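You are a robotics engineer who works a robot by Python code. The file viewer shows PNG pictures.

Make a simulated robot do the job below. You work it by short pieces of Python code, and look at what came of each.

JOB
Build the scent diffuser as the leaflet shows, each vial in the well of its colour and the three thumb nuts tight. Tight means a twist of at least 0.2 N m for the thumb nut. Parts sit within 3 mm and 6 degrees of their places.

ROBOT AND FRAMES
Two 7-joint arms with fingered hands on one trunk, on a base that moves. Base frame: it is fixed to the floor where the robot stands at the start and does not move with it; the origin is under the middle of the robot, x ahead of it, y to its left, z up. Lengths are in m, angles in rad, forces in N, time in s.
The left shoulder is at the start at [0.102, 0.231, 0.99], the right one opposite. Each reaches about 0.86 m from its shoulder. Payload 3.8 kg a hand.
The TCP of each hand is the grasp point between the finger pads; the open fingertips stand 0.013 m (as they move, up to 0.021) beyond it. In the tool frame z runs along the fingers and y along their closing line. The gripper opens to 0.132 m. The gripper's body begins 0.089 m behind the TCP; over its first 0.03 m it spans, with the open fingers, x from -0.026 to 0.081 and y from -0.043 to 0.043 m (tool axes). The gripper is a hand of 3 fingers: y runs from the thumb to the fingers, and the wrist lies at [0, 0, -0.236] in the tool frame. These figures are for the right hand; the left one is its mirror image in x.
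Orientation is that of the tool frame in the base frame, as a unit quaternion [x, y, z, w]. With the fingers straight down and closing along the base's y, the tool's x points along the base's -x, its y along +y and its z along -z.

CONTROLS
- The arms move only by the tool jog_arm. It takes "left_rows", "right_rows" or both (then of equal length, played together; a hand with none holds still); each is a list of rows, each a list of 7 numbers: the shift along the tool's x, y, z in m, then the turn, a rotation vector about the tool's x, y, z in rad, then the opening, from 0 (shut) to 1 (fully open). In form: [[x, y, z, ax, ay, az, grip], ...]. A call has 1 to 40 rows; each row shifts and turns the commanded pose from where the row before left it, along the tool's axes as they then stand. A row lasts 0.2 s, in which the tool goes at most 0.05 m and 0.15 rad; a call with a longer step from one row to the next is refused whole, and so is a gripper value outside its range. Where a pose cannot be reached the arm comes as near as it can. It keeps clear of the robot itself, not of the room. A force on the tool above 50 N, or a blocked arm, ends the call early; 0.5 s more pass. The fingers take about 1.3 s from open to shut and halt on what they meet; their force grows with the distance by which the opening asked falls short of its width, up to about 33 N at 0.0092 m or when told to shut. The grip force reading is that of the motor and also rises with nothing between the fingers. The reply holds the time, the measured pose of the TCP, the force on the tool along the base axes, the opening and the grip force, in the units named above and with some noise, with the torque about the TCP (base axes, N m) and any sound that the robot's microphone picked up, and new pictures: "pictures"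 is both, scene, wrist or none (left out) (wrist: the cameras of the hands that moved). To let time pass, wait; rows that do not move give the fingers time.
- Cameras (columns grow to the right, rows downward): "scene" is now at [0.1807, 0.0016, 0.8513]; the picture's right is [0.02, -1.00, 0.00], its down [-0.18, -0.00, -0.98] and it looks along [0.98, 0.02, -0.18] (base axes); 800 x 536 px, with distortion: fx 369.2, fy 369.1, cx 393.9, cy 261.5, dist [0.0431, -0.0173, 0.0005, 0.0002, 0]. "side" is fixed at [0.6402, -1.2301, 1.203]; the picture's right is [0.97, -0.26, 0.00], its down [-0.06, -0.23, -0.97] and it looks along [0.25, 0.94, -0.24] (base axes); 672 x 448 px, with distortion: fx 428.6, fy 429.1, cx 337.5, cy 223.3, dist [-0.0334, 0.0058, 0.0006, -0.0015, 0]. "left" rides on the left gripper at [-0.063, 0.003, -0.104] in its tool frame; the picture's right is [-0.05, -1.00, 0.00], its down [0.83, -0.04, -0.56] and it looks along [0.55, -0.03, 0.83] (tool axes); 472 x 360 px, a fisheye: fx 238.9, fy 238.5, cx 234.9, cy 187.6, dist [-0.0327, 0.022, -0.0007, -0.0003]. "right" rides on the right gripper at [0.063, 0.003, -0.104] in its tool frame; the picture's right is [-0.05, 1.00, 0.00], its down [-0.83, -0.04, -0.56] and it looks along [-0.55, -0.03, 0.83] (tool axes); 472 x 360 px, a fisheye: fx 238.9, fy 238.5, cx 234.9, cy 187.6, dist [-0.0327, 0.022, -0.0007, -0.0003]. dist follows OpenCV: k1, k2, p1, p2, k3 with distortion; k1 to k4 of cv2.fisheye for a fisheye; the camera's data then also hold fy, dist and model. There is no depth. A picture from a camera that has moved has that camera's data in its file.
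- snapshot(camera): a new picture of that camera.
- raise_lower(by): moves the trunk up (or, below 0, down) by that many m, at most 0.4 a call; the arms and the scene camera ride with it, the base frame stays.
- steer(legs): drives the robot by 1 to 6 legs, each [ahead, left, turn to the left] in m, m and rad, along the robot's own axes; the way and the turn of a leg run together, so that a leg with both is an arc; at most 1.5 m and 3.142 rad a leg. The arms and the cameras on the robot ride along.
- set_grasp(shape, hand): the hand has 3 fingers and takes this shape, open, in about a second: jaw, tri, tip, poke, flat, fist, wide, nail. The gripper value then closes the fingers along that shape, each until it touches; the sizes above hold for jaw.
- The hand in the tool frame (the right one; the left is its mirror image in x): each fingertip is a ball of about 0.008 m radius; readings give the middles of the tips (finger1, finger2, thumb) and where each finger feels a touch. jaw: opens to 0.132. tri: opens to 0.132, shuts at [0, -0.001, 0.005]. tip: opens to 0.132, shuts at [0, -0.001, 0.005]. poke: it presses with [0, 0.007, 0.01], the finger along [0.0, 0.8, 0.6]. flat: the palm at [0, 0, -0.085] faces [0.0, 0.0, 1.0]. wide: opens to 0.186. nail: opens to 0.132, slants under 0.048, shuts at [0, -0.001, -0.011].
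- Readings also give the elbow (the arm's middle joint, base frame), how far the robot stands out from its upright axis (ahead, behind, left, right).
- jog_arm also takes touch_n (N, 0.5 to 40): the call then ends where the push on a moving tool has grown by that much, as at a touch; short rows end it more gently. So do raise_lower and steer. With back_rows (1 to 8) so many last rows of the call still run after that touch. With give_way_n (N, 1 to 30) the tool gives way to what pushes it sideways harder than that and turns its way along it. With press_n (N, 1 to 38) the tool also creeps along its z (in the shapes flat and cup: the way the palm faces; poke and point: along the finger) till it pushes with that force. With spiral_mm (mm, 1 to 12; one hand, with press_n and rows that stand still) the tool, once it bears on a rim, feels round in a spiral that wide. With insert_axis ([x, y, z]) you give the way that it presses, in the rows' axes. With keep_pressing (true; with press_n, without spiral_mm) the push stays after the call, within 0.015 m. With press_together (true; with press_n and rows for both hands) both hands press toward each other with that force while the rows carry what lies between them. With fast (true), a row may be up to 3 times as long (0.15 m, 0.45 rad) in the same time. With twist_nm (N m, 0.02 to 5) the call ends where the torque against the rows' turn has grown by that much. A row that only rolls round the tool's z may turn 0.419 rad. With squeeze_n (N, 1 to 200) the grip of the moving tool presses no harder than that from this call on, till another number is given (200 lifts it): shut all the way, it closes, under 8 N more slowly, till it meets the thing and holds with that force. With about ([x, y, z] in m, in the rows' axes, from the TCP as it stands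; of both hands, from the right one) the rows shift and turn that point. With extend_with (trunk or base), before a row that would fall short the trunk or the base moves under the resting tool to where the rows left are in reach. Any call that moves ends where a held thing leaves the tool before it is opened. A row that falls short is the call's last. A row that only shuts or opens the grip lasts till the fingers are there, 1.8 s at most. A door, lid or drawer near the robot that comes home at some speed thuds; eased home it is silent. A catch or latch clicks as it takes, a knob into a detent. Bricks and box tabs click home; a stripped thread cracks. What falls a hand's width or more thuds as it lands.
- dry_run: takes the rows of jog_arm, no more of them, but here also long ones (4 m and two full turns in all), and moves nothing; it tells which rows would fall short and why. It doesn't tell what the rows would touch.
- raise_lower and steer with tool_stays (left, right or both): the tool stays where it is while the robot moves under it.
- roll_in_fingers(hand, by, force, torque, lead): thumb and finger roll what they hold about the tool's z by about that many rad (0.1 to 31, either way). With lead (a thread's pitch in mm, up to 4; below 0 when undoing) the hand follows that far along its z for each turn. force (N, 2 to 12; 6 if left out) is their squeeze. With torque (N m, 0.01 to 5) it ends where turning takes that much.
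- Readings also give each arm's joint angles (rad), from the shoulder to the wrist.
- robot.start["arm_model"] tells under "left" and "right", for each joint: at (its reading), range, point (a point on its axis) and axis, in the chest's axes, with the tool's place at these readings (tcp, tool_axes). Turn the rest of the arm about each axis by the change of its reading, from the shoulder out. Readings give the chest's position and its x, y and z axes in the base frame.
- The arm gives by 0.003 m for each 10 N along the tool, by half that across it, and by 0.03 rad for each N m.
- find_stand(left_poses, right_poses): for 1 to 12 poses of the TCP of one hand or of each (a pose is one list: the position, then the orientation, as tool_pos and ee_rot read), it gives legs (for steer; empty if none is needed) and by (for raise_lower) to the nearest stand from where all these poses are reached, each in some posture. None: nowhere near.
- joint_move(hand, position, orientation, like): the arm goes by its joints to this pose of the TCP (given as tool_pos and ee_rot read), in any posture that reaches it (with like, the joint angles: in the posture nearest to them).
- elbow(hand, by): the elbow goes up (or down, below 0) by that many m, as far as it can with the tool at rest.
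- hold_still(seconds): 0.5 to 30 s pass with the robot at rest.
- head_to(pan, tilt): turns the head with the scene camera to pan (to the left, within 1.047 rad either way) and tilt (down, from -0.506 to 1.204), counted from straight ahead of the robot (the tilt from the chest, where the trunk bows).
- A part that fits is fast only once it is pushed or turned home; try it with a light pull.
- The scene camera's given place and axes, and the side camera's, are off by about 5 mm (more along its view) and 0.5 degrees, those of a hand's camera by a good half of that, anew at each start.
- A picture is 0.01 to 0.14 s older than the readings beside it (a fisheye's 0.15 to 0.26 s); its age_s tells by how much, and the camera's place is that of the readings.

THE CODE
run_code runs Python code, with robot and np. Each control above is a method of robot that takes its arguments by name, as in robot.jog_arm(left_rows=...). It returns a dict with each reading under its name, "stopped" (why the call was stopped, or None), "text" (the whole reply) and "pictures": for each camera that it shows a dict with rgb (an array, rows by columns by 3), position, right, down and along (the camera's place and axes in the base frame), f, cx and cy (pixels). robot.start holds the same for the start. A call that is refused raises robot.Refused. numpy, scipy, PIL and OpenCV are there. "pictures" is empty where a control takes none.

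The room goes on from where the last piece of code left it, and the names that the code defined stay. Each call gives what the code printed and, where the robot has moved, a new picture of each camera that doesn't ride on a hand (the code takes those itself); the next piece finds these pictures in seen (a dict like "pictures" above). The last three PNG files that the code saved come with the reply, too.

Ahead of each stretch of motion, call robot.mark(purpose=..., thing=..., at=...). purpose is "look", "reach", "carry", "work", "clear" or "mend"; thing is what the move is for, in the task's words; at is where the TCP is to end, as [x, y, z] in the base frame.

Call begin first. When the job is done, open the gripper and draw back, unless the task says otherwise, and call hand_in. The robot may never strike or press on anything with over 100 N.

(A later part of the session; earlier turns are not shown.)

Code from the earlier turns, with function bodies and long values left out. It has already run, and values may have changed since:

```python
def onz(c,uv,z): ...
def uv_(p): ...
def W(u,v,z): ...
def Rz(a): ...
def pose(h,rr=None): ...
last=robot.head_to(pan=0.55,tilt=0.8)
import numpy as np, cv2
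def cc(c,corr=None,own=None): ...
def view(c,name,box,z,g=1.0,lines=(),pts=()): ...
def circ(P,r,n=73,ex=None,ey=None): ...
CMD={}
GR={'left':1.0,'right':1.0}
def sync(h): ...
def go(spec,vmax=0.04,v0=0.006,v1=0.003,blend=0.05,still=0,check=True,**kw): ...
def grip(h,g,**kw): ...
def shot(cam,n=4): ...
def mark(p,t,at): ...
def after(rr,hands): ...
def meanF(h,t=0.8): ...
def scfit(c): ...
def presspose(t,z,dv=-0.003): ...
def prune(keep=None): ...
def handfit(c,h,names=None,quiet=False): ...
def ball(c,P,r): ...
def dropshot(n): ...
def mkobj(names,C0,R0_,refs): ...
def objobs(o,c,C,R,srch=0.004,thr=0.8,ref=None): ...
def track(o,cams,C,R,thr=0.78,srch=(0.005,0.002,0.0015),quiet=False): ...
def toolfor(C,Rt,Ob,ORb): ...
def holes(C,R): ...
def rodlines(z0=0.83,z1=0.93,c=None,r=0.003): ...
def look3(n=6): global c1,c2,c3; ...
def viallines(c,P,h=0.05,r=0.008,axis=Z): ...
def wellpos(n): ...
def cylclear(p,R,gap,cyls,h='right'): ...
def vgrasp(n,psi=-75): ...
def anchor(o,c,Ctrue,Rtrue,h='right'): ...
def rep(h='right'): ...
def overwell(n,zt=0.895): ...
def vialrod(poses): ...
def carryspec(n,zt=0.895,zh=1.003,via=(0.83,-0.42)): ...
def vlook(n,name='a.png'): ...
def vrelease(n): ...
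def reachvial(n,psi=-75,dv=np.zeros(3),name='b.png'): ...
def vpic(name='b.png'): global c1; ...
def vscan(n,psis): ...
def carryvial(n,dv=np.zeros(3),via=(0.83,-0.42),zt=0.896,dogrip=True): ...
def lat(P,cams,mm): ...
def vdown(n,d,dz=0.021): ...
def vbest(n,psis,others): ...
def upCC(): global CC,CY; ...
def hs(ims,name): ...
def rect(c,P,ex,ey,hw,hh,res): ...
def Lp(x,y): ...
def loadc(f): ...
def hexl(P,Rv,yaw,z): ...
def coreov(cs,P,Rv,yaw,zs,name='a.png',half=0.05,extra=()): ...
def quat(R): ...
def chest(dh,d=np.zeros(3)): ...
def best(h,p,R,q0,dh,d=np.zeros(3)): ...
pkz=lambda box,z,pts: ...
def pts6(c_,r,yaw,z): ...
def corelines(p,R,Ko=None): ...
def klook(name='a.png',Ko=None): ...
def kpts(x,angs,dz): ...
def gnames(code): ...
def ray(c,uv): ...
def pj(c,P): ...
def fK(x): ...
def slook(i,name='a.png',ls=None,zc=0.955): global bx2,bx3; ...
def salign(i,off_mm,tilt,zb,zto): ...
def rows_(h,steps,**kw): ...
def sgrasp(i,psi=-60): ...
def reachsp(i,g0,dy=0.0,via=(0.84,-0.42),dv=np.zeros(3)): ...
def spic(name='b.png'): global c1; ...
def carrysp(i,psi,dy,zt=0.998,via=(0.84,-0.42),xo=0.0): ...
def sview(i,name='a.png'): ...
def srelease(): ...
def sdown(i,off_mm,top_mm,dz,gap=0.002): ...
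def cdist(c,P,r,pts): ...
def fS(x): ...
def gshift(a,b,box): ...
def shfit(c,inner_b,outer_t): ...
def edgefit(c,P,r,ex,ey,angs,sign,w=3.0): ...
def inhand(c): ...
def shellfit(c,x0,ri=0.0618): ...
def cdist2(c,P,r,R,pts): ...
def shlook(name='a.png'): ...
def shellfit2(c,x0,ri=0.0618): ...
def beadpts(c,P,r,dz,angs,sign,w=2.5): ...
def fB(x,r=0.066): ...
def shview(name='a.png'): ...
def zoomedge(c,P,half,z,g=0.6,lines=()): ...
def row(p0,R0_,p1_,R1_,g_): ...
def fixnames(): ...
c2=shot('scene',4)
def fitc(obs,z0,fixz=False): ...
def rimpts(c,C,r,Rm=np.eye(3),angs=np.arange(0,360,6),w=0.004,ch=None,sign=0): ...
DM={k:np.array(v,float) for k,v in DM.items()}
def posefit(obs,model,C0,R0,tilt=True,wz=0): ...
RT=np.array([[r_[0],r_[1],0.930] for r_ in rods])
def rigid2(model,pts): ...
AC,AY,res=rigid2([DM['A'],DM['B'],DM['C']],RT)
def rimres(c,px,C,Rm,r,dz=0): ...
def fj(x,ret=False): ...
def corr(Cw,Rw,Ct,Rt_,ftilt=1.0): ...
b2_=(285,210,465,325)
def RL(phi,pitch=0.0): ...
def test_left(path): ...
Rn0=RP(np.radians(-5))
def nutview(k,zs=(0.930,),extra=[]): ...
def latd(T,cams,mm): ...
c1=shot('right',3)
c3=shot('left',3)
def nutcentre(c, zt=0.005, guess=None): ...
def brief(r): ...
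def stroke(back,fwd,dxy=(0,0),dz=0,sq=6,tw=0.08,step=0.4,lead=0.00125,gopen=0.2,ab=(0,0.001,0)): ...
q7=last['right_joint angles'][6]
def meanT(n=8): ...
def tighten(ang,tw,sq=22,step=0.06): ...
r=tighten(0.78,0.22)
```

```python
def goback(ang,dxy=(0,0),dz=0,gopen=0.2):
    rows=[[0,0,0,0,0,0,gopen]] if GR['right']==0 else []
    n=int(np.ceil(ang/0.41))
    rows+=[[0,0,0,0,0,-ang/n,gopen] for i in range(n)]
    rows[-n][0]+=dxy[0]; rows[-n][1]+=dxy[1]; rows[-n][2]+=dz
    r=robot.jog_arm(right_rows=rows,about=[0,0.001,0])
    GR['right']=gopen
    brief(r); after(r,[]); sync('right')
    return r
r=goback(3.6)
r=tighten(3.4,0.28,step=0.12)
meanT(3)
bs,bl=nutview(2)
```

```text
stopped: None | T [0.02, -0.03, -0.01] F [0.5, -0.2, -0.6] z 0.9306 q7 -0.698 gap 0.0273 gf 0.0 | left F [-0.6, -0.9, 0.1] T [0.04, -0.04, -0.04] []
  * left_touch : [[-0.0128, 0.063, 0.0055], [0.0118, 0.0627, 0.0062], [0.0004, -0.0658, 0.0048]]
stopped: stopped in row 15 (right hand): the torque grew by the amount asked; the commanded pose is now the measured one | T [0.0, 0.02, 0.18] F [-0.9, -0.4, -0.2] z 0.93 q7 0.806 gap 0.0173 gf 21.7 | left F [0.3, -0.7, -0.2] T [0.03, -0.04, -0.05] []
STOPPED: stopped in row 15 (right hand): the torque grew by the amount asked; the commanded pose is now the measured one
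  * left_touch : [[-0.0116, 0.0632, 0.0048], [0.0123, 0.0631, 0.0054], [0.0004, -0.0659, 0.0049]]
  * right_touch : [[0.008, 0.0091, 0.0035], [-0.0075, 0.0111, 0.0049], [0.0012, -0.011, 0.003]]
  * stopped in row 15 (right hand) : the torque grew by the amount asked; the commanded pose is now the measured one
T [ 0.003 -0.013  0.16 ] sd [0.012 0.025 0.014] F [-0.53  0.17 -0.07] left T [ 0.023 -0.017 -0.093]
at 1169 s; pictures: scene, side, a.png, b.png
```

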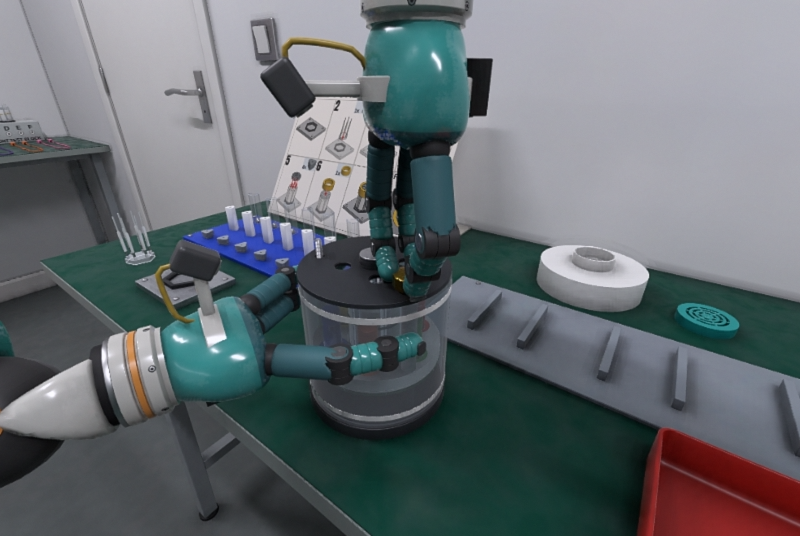

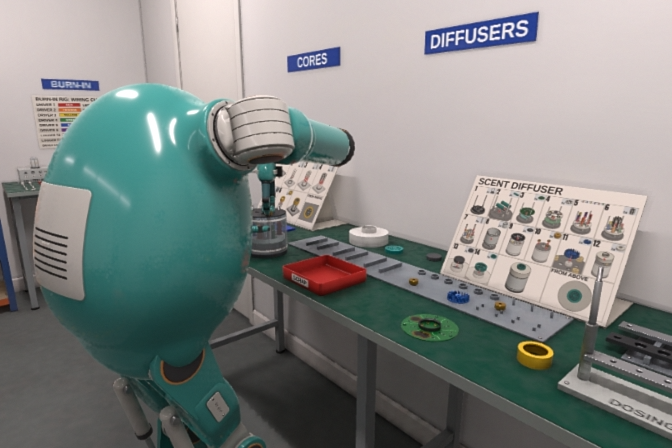

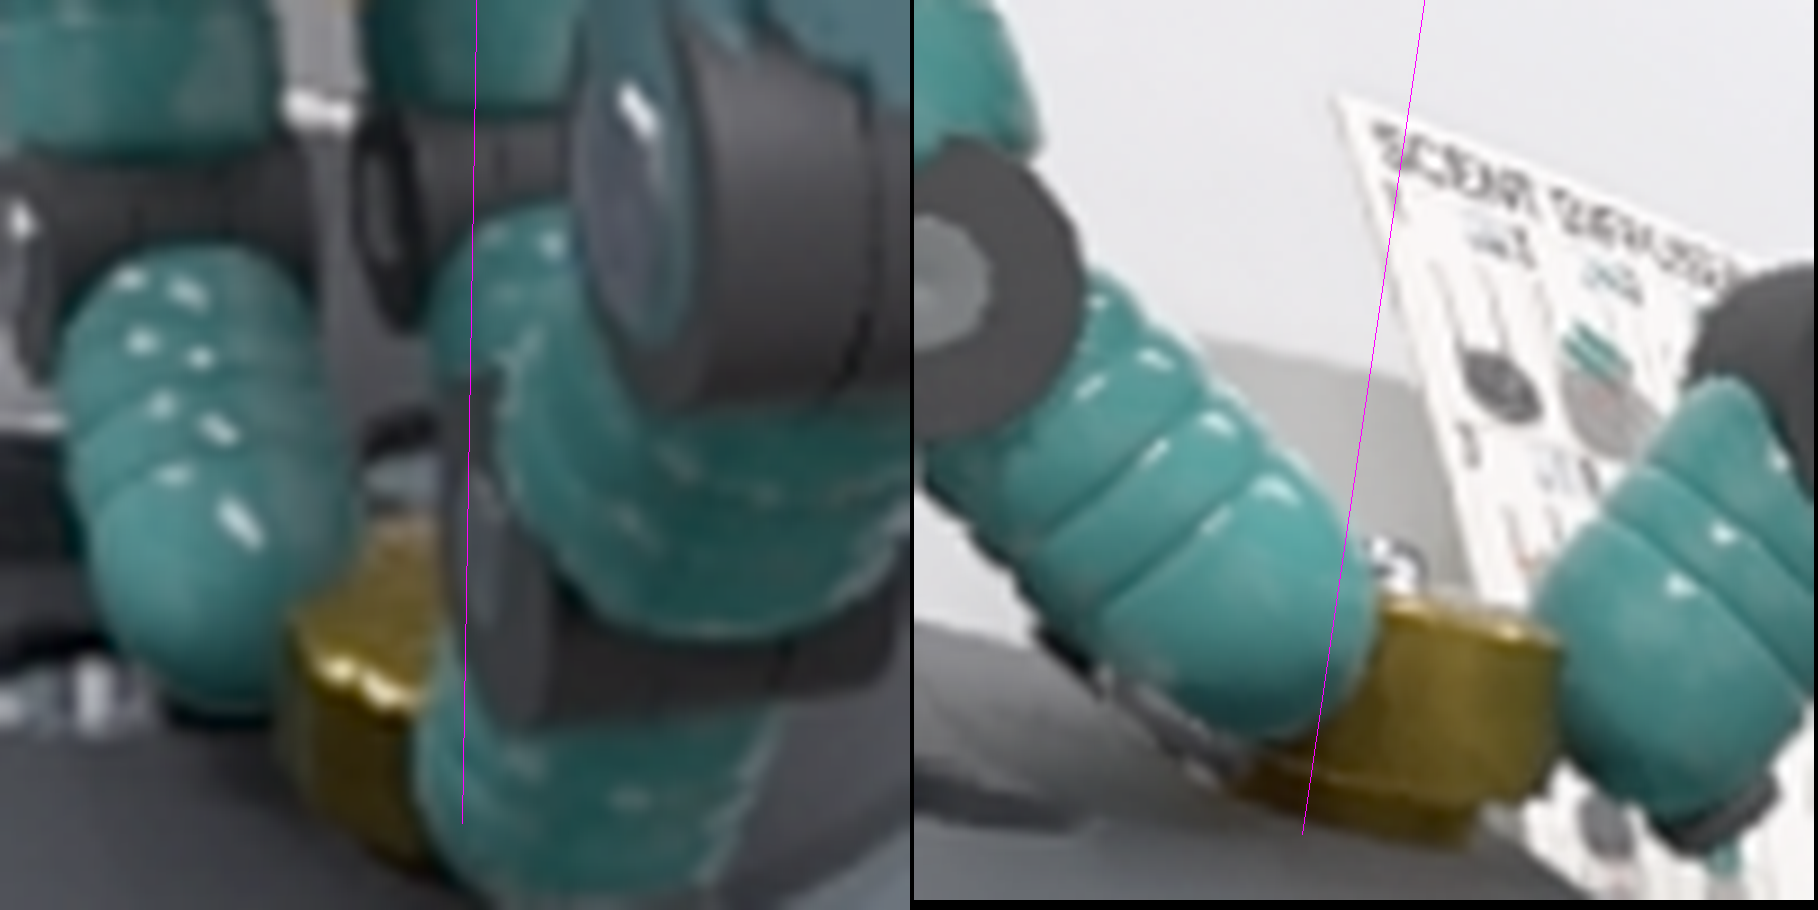

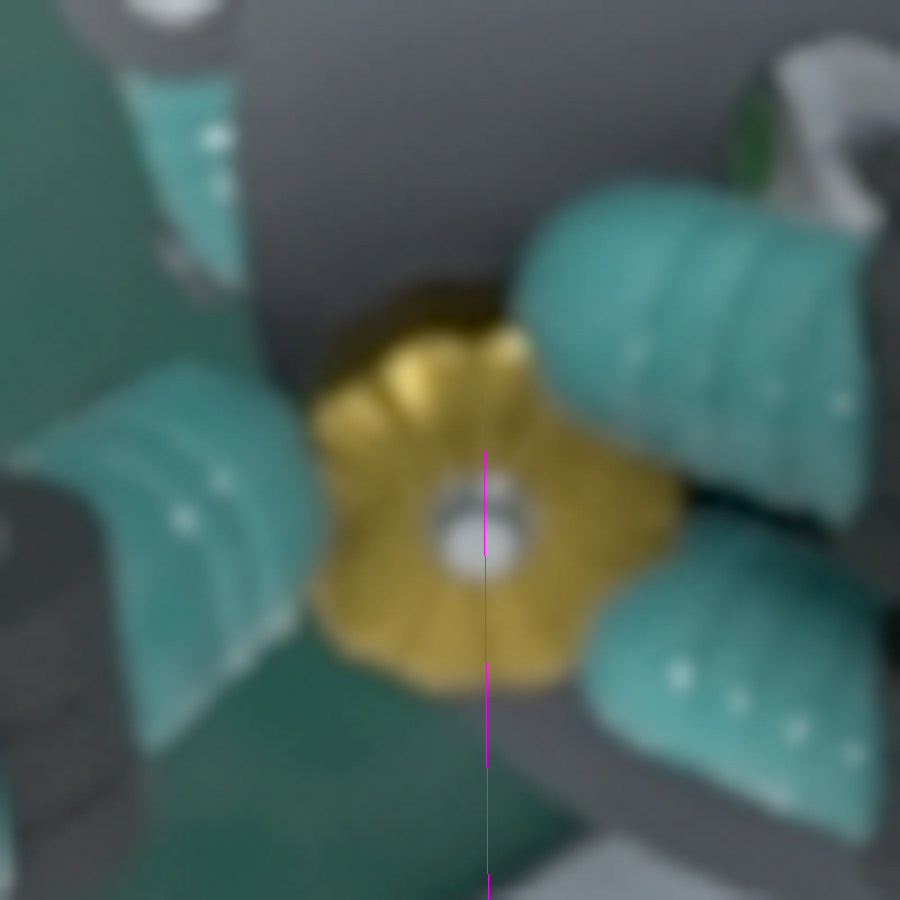

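```python
q0=last['right_joint angles'][6]
r=tighten(0.45,0.14,step=0.03)
print('turned',r['right_joint angles'][6]-q0)
meanT(3)
c1n=shot('right',3)
hs([view(c1,None,(196,135,281,220),9,0.7),view(c1n,None,(196,135,281,220),9,0.7)],'a.png')
```

```text
stopped: stopped in row 5 (right hand): the torque grew by the amount asked; the commanded pose is now the measured one | T [0.03, -0.01, 0.21] F [1.1, 1.1, 0.1] z 0.9299 q7 0.89 gap 0.0176 gf 22.5 | left F [0.3, -0.3, 1.0] T [0.03, 0.02, -0.1] []
STOPPED: stopped in row 5 (right hand): the torque grew by the amount asked; the commanded pose is now the measured one
  * left_touch : [[-0.0119, 0.0622, 0.0048], [0.0124, 0.0628, 0.0045], [0.0005, -0.0667, 0.0047]]
  * right_touch : [[0.0072, 0.0089, 0.0042], [-0.0086, 0.0114, 0.0048], [0.0007, -0.0109, 0.0032]]
  * stopped in row 5 (right hand) : the torque grew by the amount asked; the commanded pose is now the measured one
turned 0.08399999999999996
T [0.033 0.013 0.247] sd [0.031 0.017 0.005] F [ 0.7   0.07 -0.2 ] left T [ 0.027  0.    -0.093]
at 1173 s; pictures: scene, side, a.png
```

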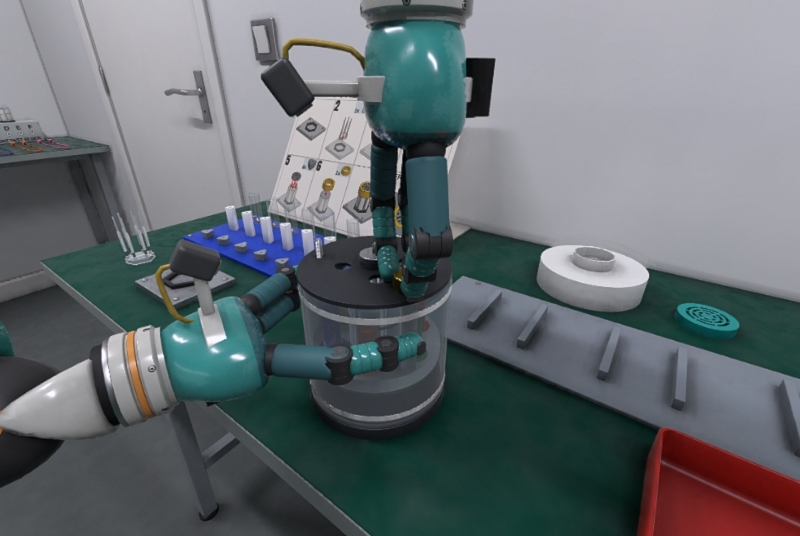

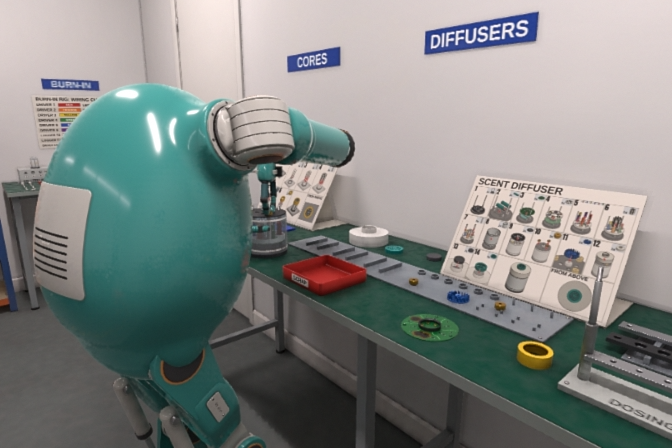

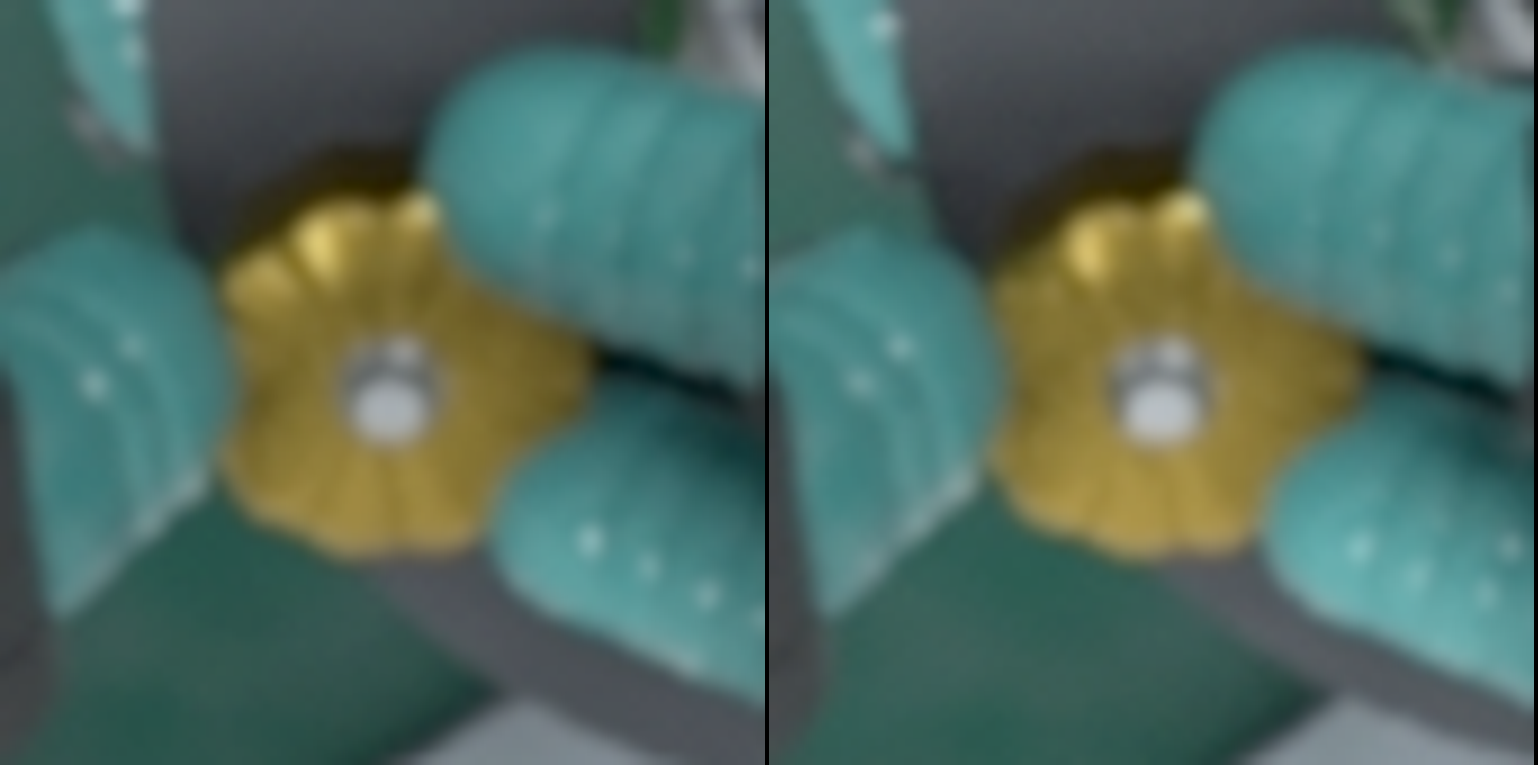

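```python
pc,Rc=CMD['right']
mark('clear','thumb nut',pc+np.array([0,0,0.04]))
r=rows_('right',[(np.zeros(3),0.21)])
N2=W(0.8746,-0.7252,0.7995)
pn=N2-Rn0@np.array([0,0.001,0]); pn[2]=0.8015
mark('reach','thumb nut',pn)
pc,Rc=CMD['right']
spec={'right':[(pc+np.array([0,0,0.04]),Rc,0.22),(W(0.79,-0.47,0.965),Rn0,0.33),(pn+np.array([0,0,0.08]),Rn0,0.33),(pn+np.array([0,0,0.028]),Rn0,0.33)]}
r=go(spec,vmax=0.045,blend=0.04,still=2)
look3()
p,R=pose('right')
On,px,sc_=nutcentre(c1,p[2]-0.7995,N2); print(On,px,sc_,uv_(p+R@On))
a=view(c1,'a.png',(0,0,472,360),3,0.7,lines=[circ(p+R@On,0.0125)])
a=view(c3,'b.png',(80,40,400,170),6,0.7)
ln=[circ(AC+[0,0,0.913],0.0647)]+[circ(q_,0.003) for q_ in RT]
a=view(c2,'c.png',b2_,9,0.7,lines=ln)
```

```text
* left_touch : [[-0.0125, 0.063, 0.0044], [0.012, 0.0627, 0.005], [0.0004, -0.0656, 0.0044]]
right uv [ 0.7138 -0.2818  0.9299] err mm [ 0.1 -0.   0. ] mrad [ -2.   1. -10.] gap 0.0261 gf 0.1 F [-0.4  0.6  0.2] T [-0.01 -0.02 -0.01] q [1.623, 0.234, -1.115, 1.4, 1.388, -1.702, 0.899]
  * left_touch : [[-0.0122, 0.0636, 0.0048], [0.0123, 0.0633, 0.0047], [0.0, -0.0658, 0.005]]
right uv [ 0.8722 -0.7267  0.8276] err mm [-2.3 -0.5 -1.9] mrad [  1.   2. -13.] gap 0.0433 gf 0.1 F [ 1.5 -0.1 -0.6] T [0.   0.   0.01] q [1.035, 1.337, -1.037, 1.759, 1.44, -1.337, -0.536]
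[-0.0004  0.001   0.0281] [239.5 157. ] 39.59800181533145 [ 0.8726 -0.7258  0.7995]
at 1178 s; pictures: scene, side, a.png, b.png, c.png
```

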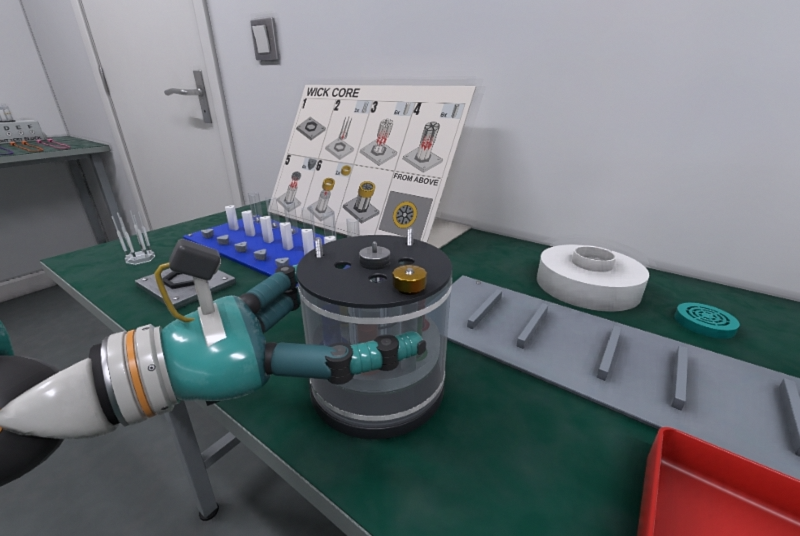

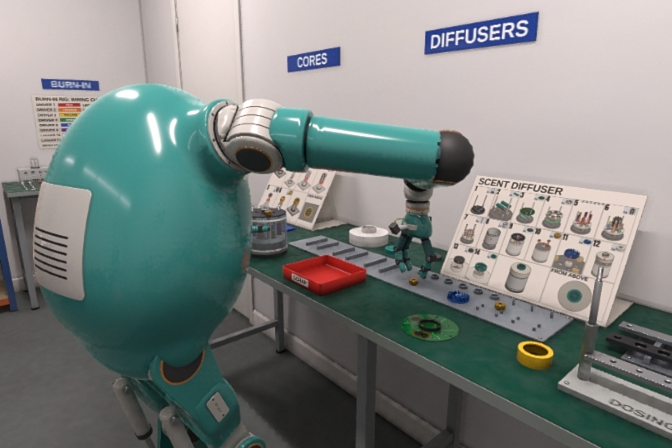

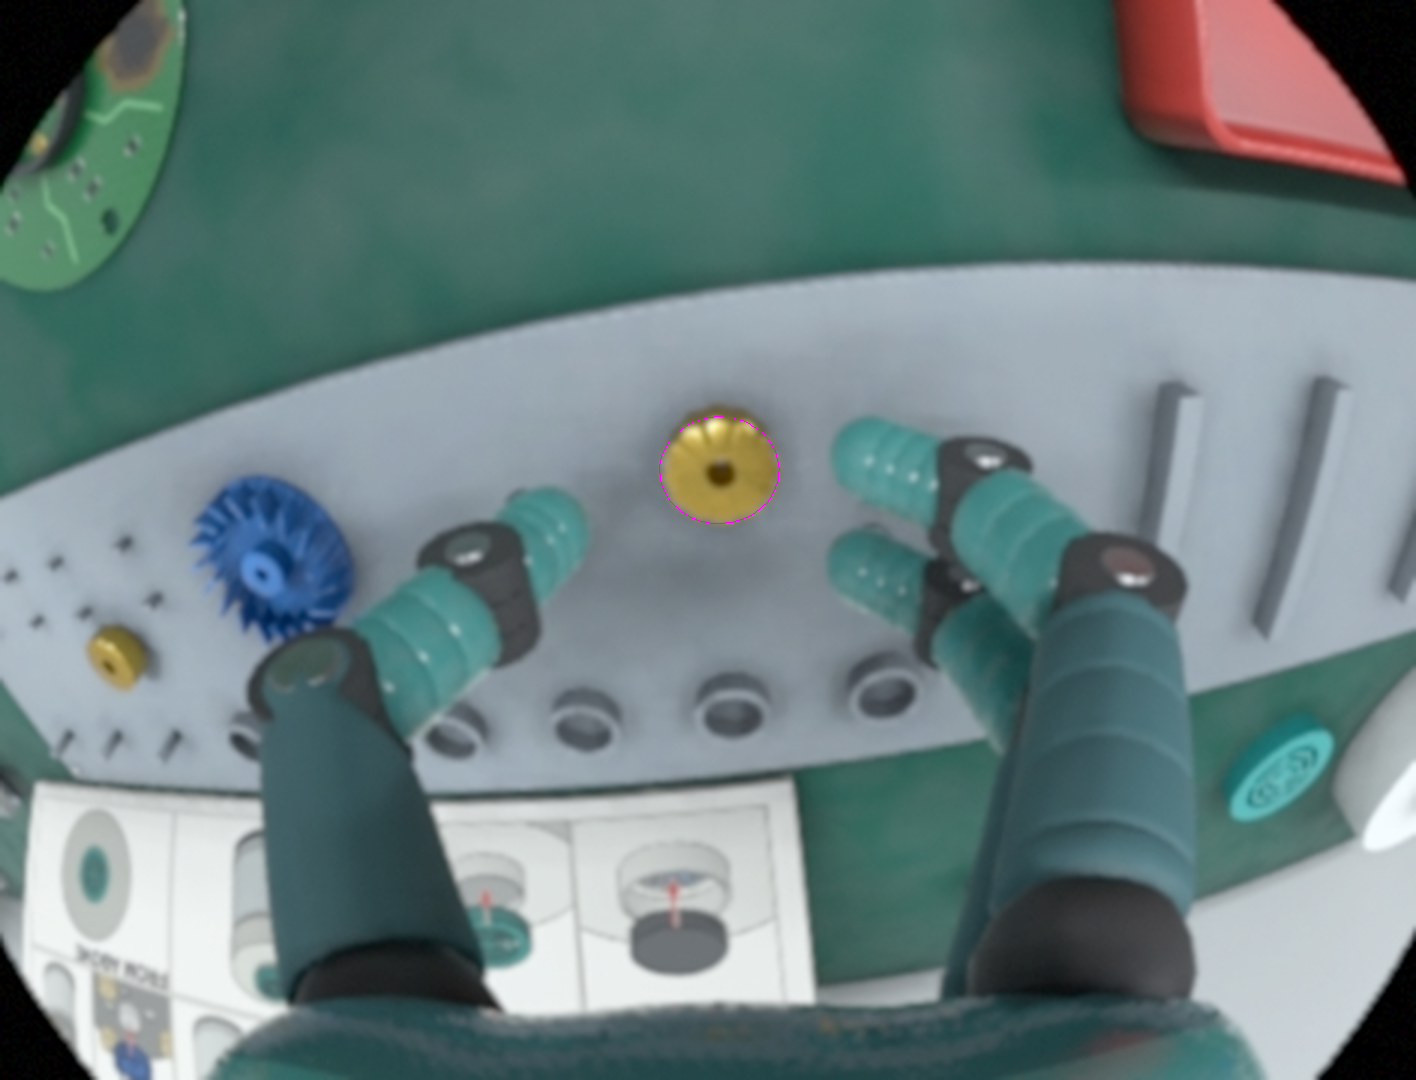

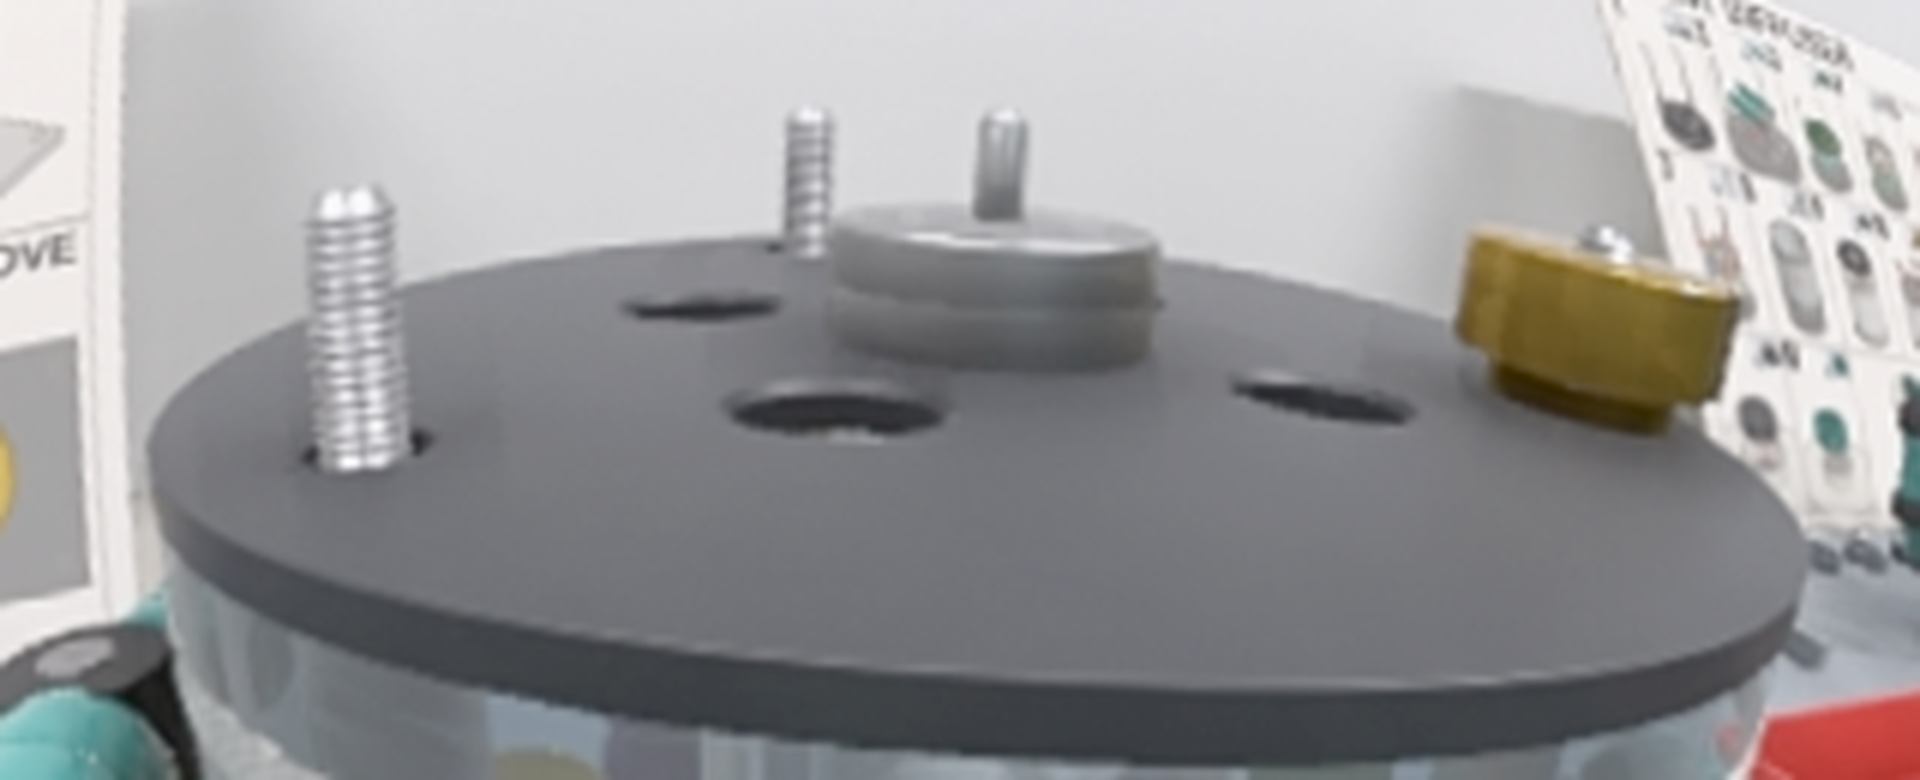

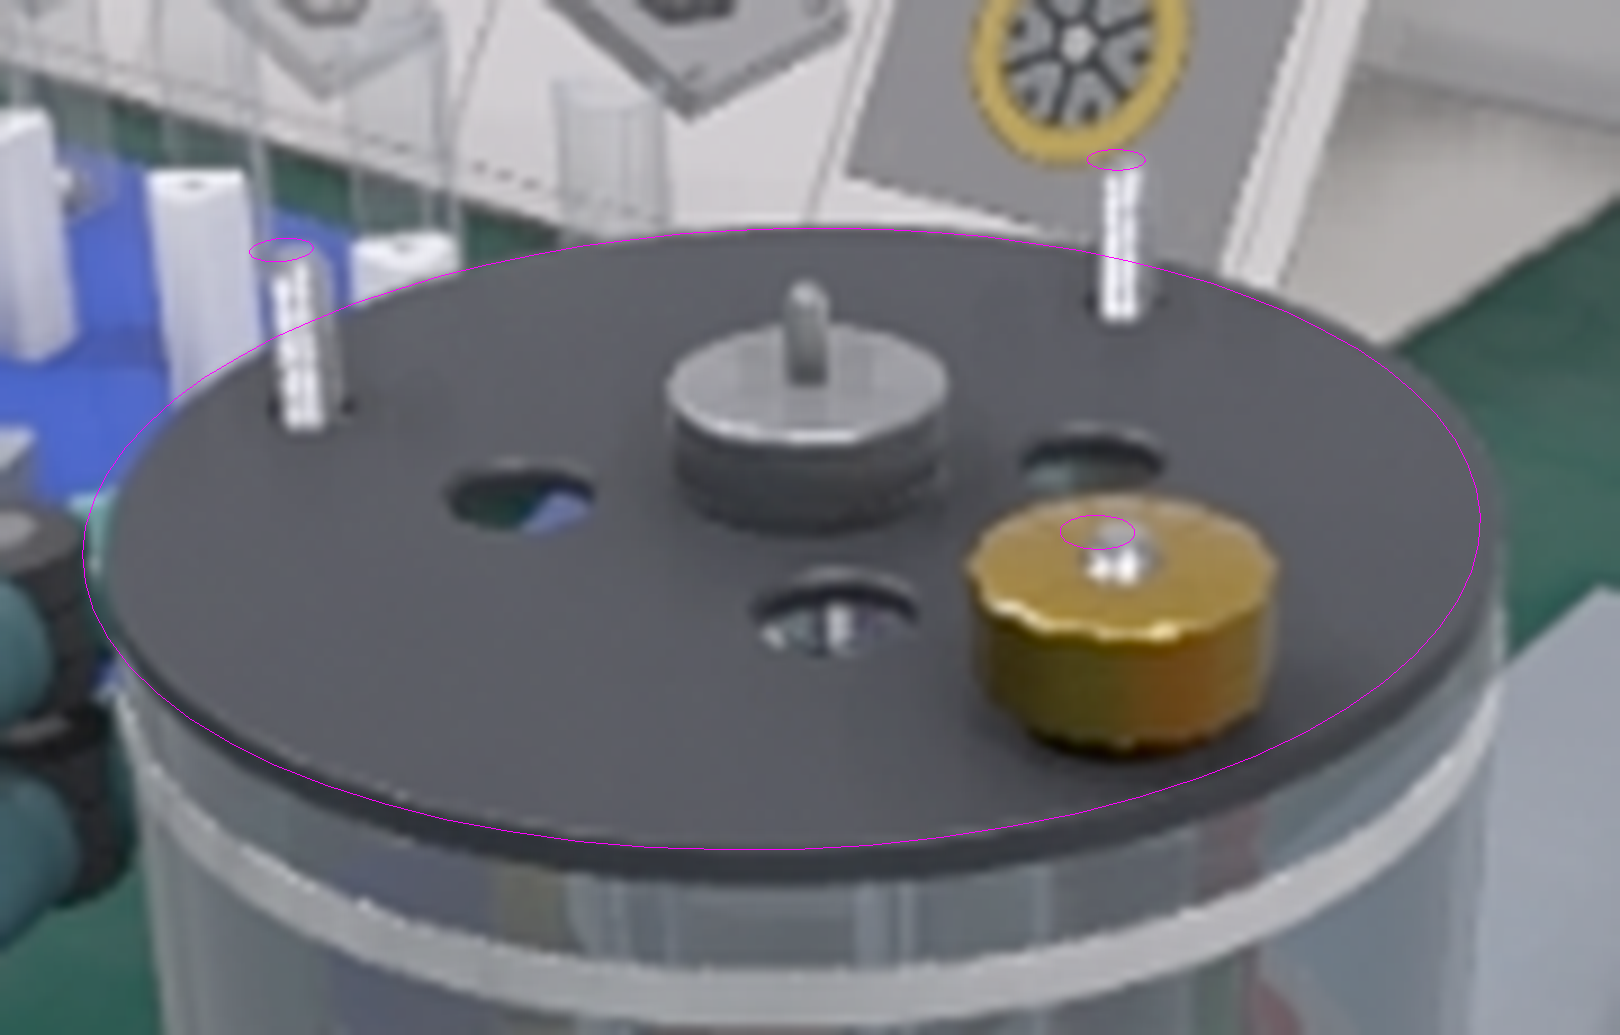

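```python
rtN2=c1
print('n3',uv_(onz(cc(c1),pkz((0,0,472,360),3,[(108,665)])[0],0.7995).ravel()).round(4),'imp',uv_(onz(cc(c1),pkz((0,0,472,360),3,[(261,574)])[0],0.800).ravel()).round(4))
AM={'A':DM['A']+[0,0,0.017],'B':DM['B']+[0,0,0.017],'C':DM['C']+[0,0,0.017],'s':np.array([0,0,0.0195]),'m':np.array([0,0,0.0102]),'v1':DM['v1'],'v4':DM['v4'],'v3':DM['v3']}
o2=dict(zip(['A','B','C','s','m','v1','v4'],pkz(b2_,9,[(298,256),(1125,162),(1120,538),(808,290),(808,384),(520,497),(835,612)])))
Ca,Ra=posefit([(c2,o2)],AM,AC+[0,0,0.913],Rz(AY),tilt=False,wz=3000)
AC=np.r_[Ca[:2],0]; AY=np.arctan2(Ra[1,0],Ra[0,0])
RT=np.array([AC+Ra@DM[k]+[0,0,0.930] for k in 'ABC']); print([uv_(t).round(4) for t in RT])
pc,Rc=CMD['right']; p,R=pose('right')
tgt=pc+R@np.array([On[0]-0.0003,On[1]-0.001,0])+np.array([0,0,0.8015-p[2]])
r=go({'right':[(tgt,Rc,0.28)]},vmax=0.010,v1=0.003,still=1)
r=grip('right',0,squeeze_n=7)
print(last['right_fingertips'])
c1=shot('right',3)
p,R=pose('right')
On,px,sc_=nutcentre(c1,p[2]-0.7995); print(On,px,sc_)
a=view(c1,'a.png',(186,120,286,220),8,0.7,pts=[p+R@On])
```

```text
n3 [ 0.9056 -0.9471  0.7995] imp [ 0.8801 -0.8491  0.8   ]
C [ 0.7359 -0.2322  0.913 ] rot deg (u,v,z) [ 0.    0.   -1.07] res [-0.1 -0.4  0.6 -0.2  0.4 -0.6 -0.5  0.2 -0.2  0.   0.   0.2 -0.2  0.6]
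[array([ 0.719, -0.183,  0.93 ]), array([ 0.7879, -0.2332,  0.93  ]), array([ 0.7171, -0.2808,  0.93  ])]
  * left_touch : [[-0.0122, 0.0629, 0.0046], [0.0125, 0.0633, 0.0052], [0.0002, -0.0655, 0.0052]]
right uv [ 0.8725 -0.727   0.802 ] err mm [-2.7 -0.7 -1.4] mrad [ -1.   2. -13.] gap 0.0363 gf 0.0 F [-1.1 -0.9 -0.2] T [-0.    0.02  0.  ] q [1.005, 1.3, -1.054, 1.723, 1.403, -1.3, -0.543]
  * left_touch : [[-0.0123, 0.0627, 0.0046], [0.0126, 0.0623, 0.0049], [-0.0012, -0.066, 0.0048]]
  * right_touch : [[0.0105, 0.0076, 0.0051], [-0.011, 0.0085, 0.0046], [0.0002, -0.0108, 0.0037]]
right uv [ 0.8724 -0.7282  0.8022] err mm [-2.7 -1.9 -1.2] mrad [ -1.   2. -13.] gap 0.0062 gf 7.1 F [ 0.3 -0.5  0.9] T [0.03 0.01 0.01] q [1.004, 1.3, -1.054, 1.723, 1.401, -1.299, -0.541]
[[0.0129, 0.0088, 0.0054], [-0.0128, 0.0097, 0.005], [0.0001, -0.0142, 0.0041]]
[-0.0008  0.0021  0.0027] [237.5 176.5] 19.105115548886808
at 1181 s; pictures: scene, side, a.png
```

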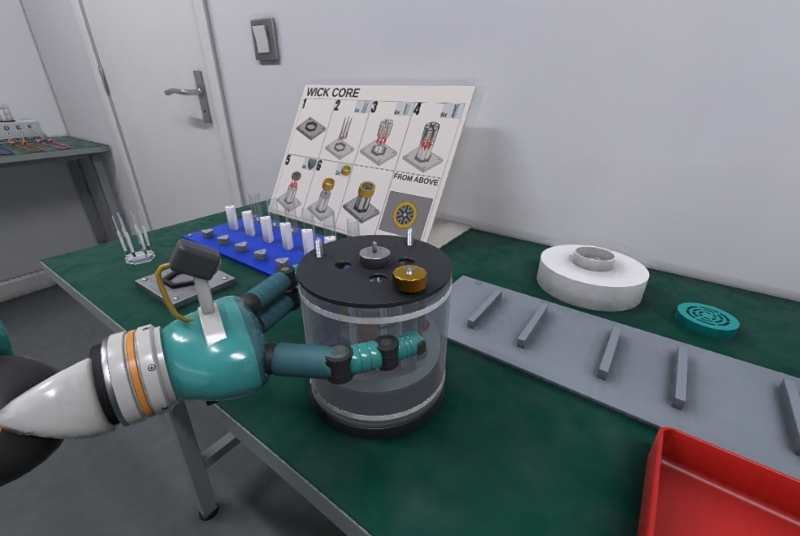

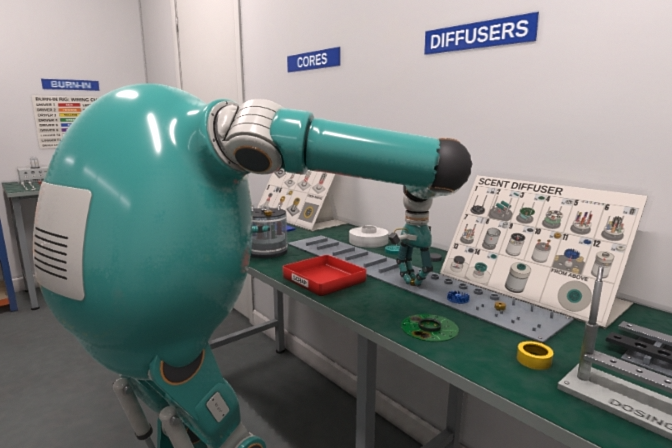

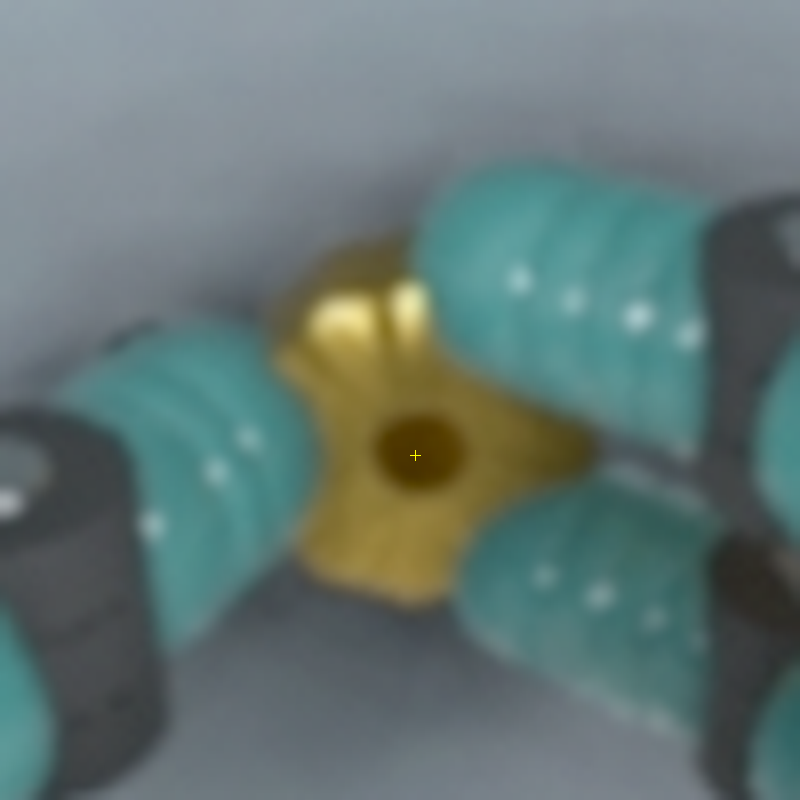

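```python
pc,Rc=CMD['right']; p,R=pose('right')
On=np.array([-0.0010,0.0023,0.0033])
k=1
pt=RT[k]+np.array([0,0,0.005+0.0146])-R@On
mark('carry','thumb nut',pt-np.array([0,0,0.018]))
Rt=Rn0
spec={'right':[(pc+np.array([0,0,0.07]),Rc,0),(W(0.83,-0.45,0.97),Rt,0),(pt+np.array([0,0,0.02]),Rt,0),(pt,Rt,0)]}
r=go(spec,vmax=0.04,v0=0.004,v1=0.004,blend=0.05,still=2)
print(last['right_fingertips'])
bs,bl=nutview(k); print(bs,bl)
```

```text
* left_touch : [[-0.0111, 0.0632, 0.0048], [0.0121, 0.0629, 0.0055], [0.0004, -0.0659, 0.0048]]
  * right_touch : [[0.0087, 0.0081, 0.0061], [-0.0104, 0.0071, 0.0053], [0.0003, -0.0091, 0.0038]]
right uv [ 0.7882 -0.2336  0.9531] err mm [1.6 1.8 0.2] mrad [-1.  2. -9.] gap 0.0061 gf 6.8 F [-1.1 -0.4 -1. ] T [-0.03  0.03 -0.03] q [1.78, 0.079, -1.122, 0.85, 1.419, -1.651, -0.082]
[[0.0129, 0.0088, 0.0054], [-0.0128, 0.0097, 0.005], [0.0001, -0.0142, 0.0041]]
(375, 187, 445, 257) (178, 15, 248, 85)
at 1186 s; pictures: scene, side, a.png, b.png
```

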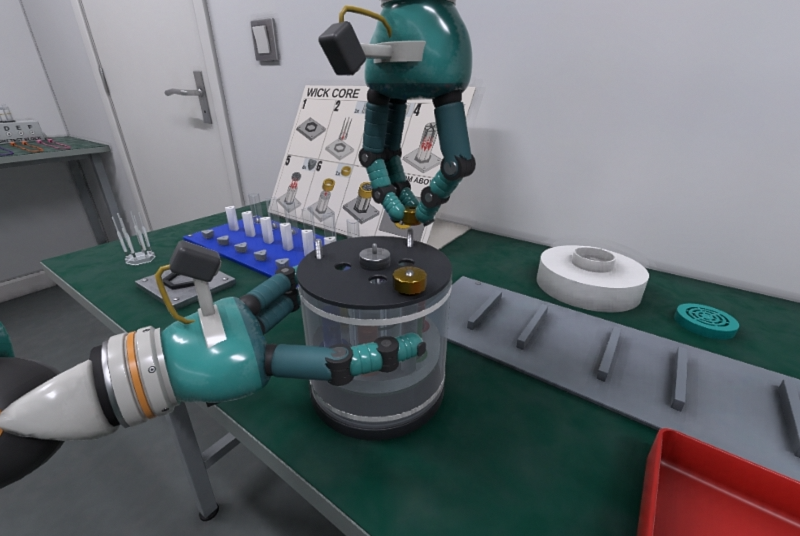

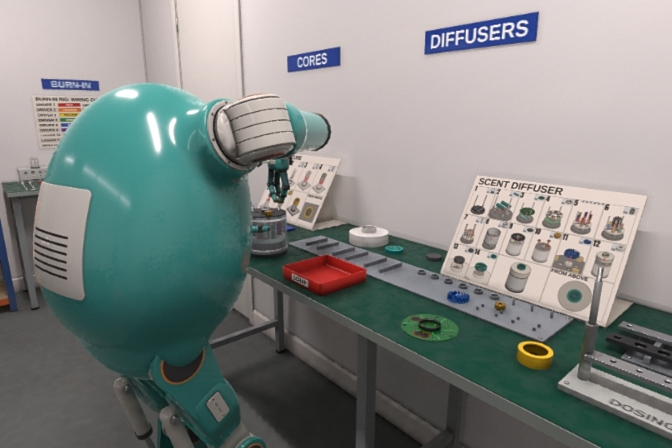

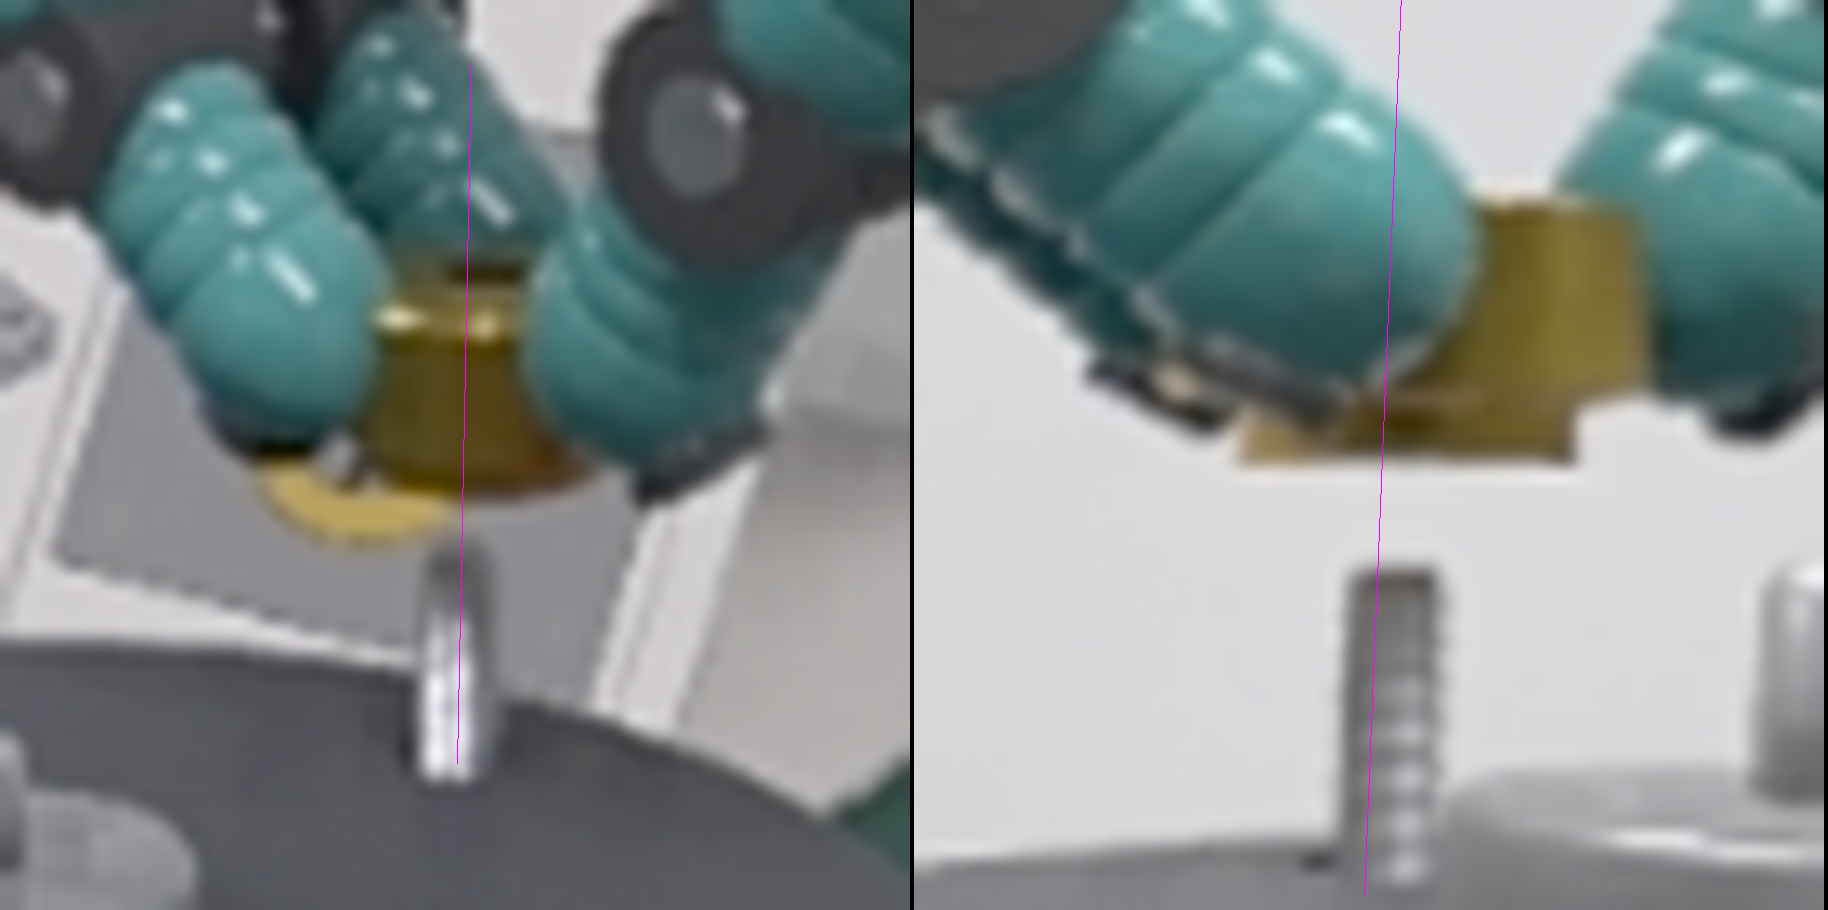

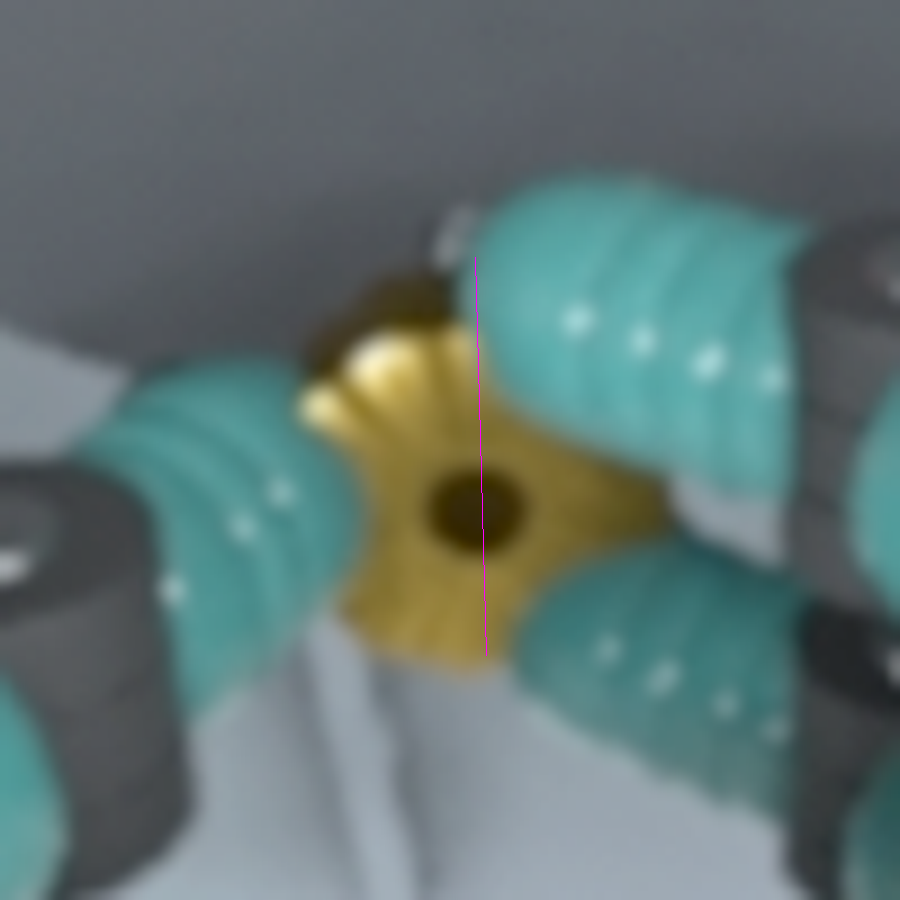

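```python
off=latd(RT[k],[c2,c3],[2.0,0.3]); print(uv_(off))
pc,Rc=CMD['right']
r=go({'right':[(pc-off+np.array([0,0,-0.0025]),Rc,0)]},vmax=0.003,v0=0.002,v1=0.002,still=2)
bs,bl=nutview(k)
```

```text
[ 0.0021 -0.001   0.    ]
  * left_touch : [[-0.0125, 0.0632, 0.0047], [0.0114, 0.0632, 0.0051], [-0.0003, -0.0664, 0.0052]]
  * right_touch : [[0.0085, 0.0082, 0.0056], [-0.0104, 0.0082, 0.0044], [0.0001, -0.0097, 0.0043]]
right uv [ 0.7859 -0.2345  0.9499] err mm [ 1.4 -0.1 -0.5] mrad [-2.  1. -9.] gap 0.0061 gf 7.1 F [ 0.3  0.7 -0.9] T [-0.02  0.01 -0.04] q [1.777, 0.077, -1.124, 0.855, 1.415, -1.648, -0.077]
at 1187 s; pictures: scene, side, a.png, b.png
```

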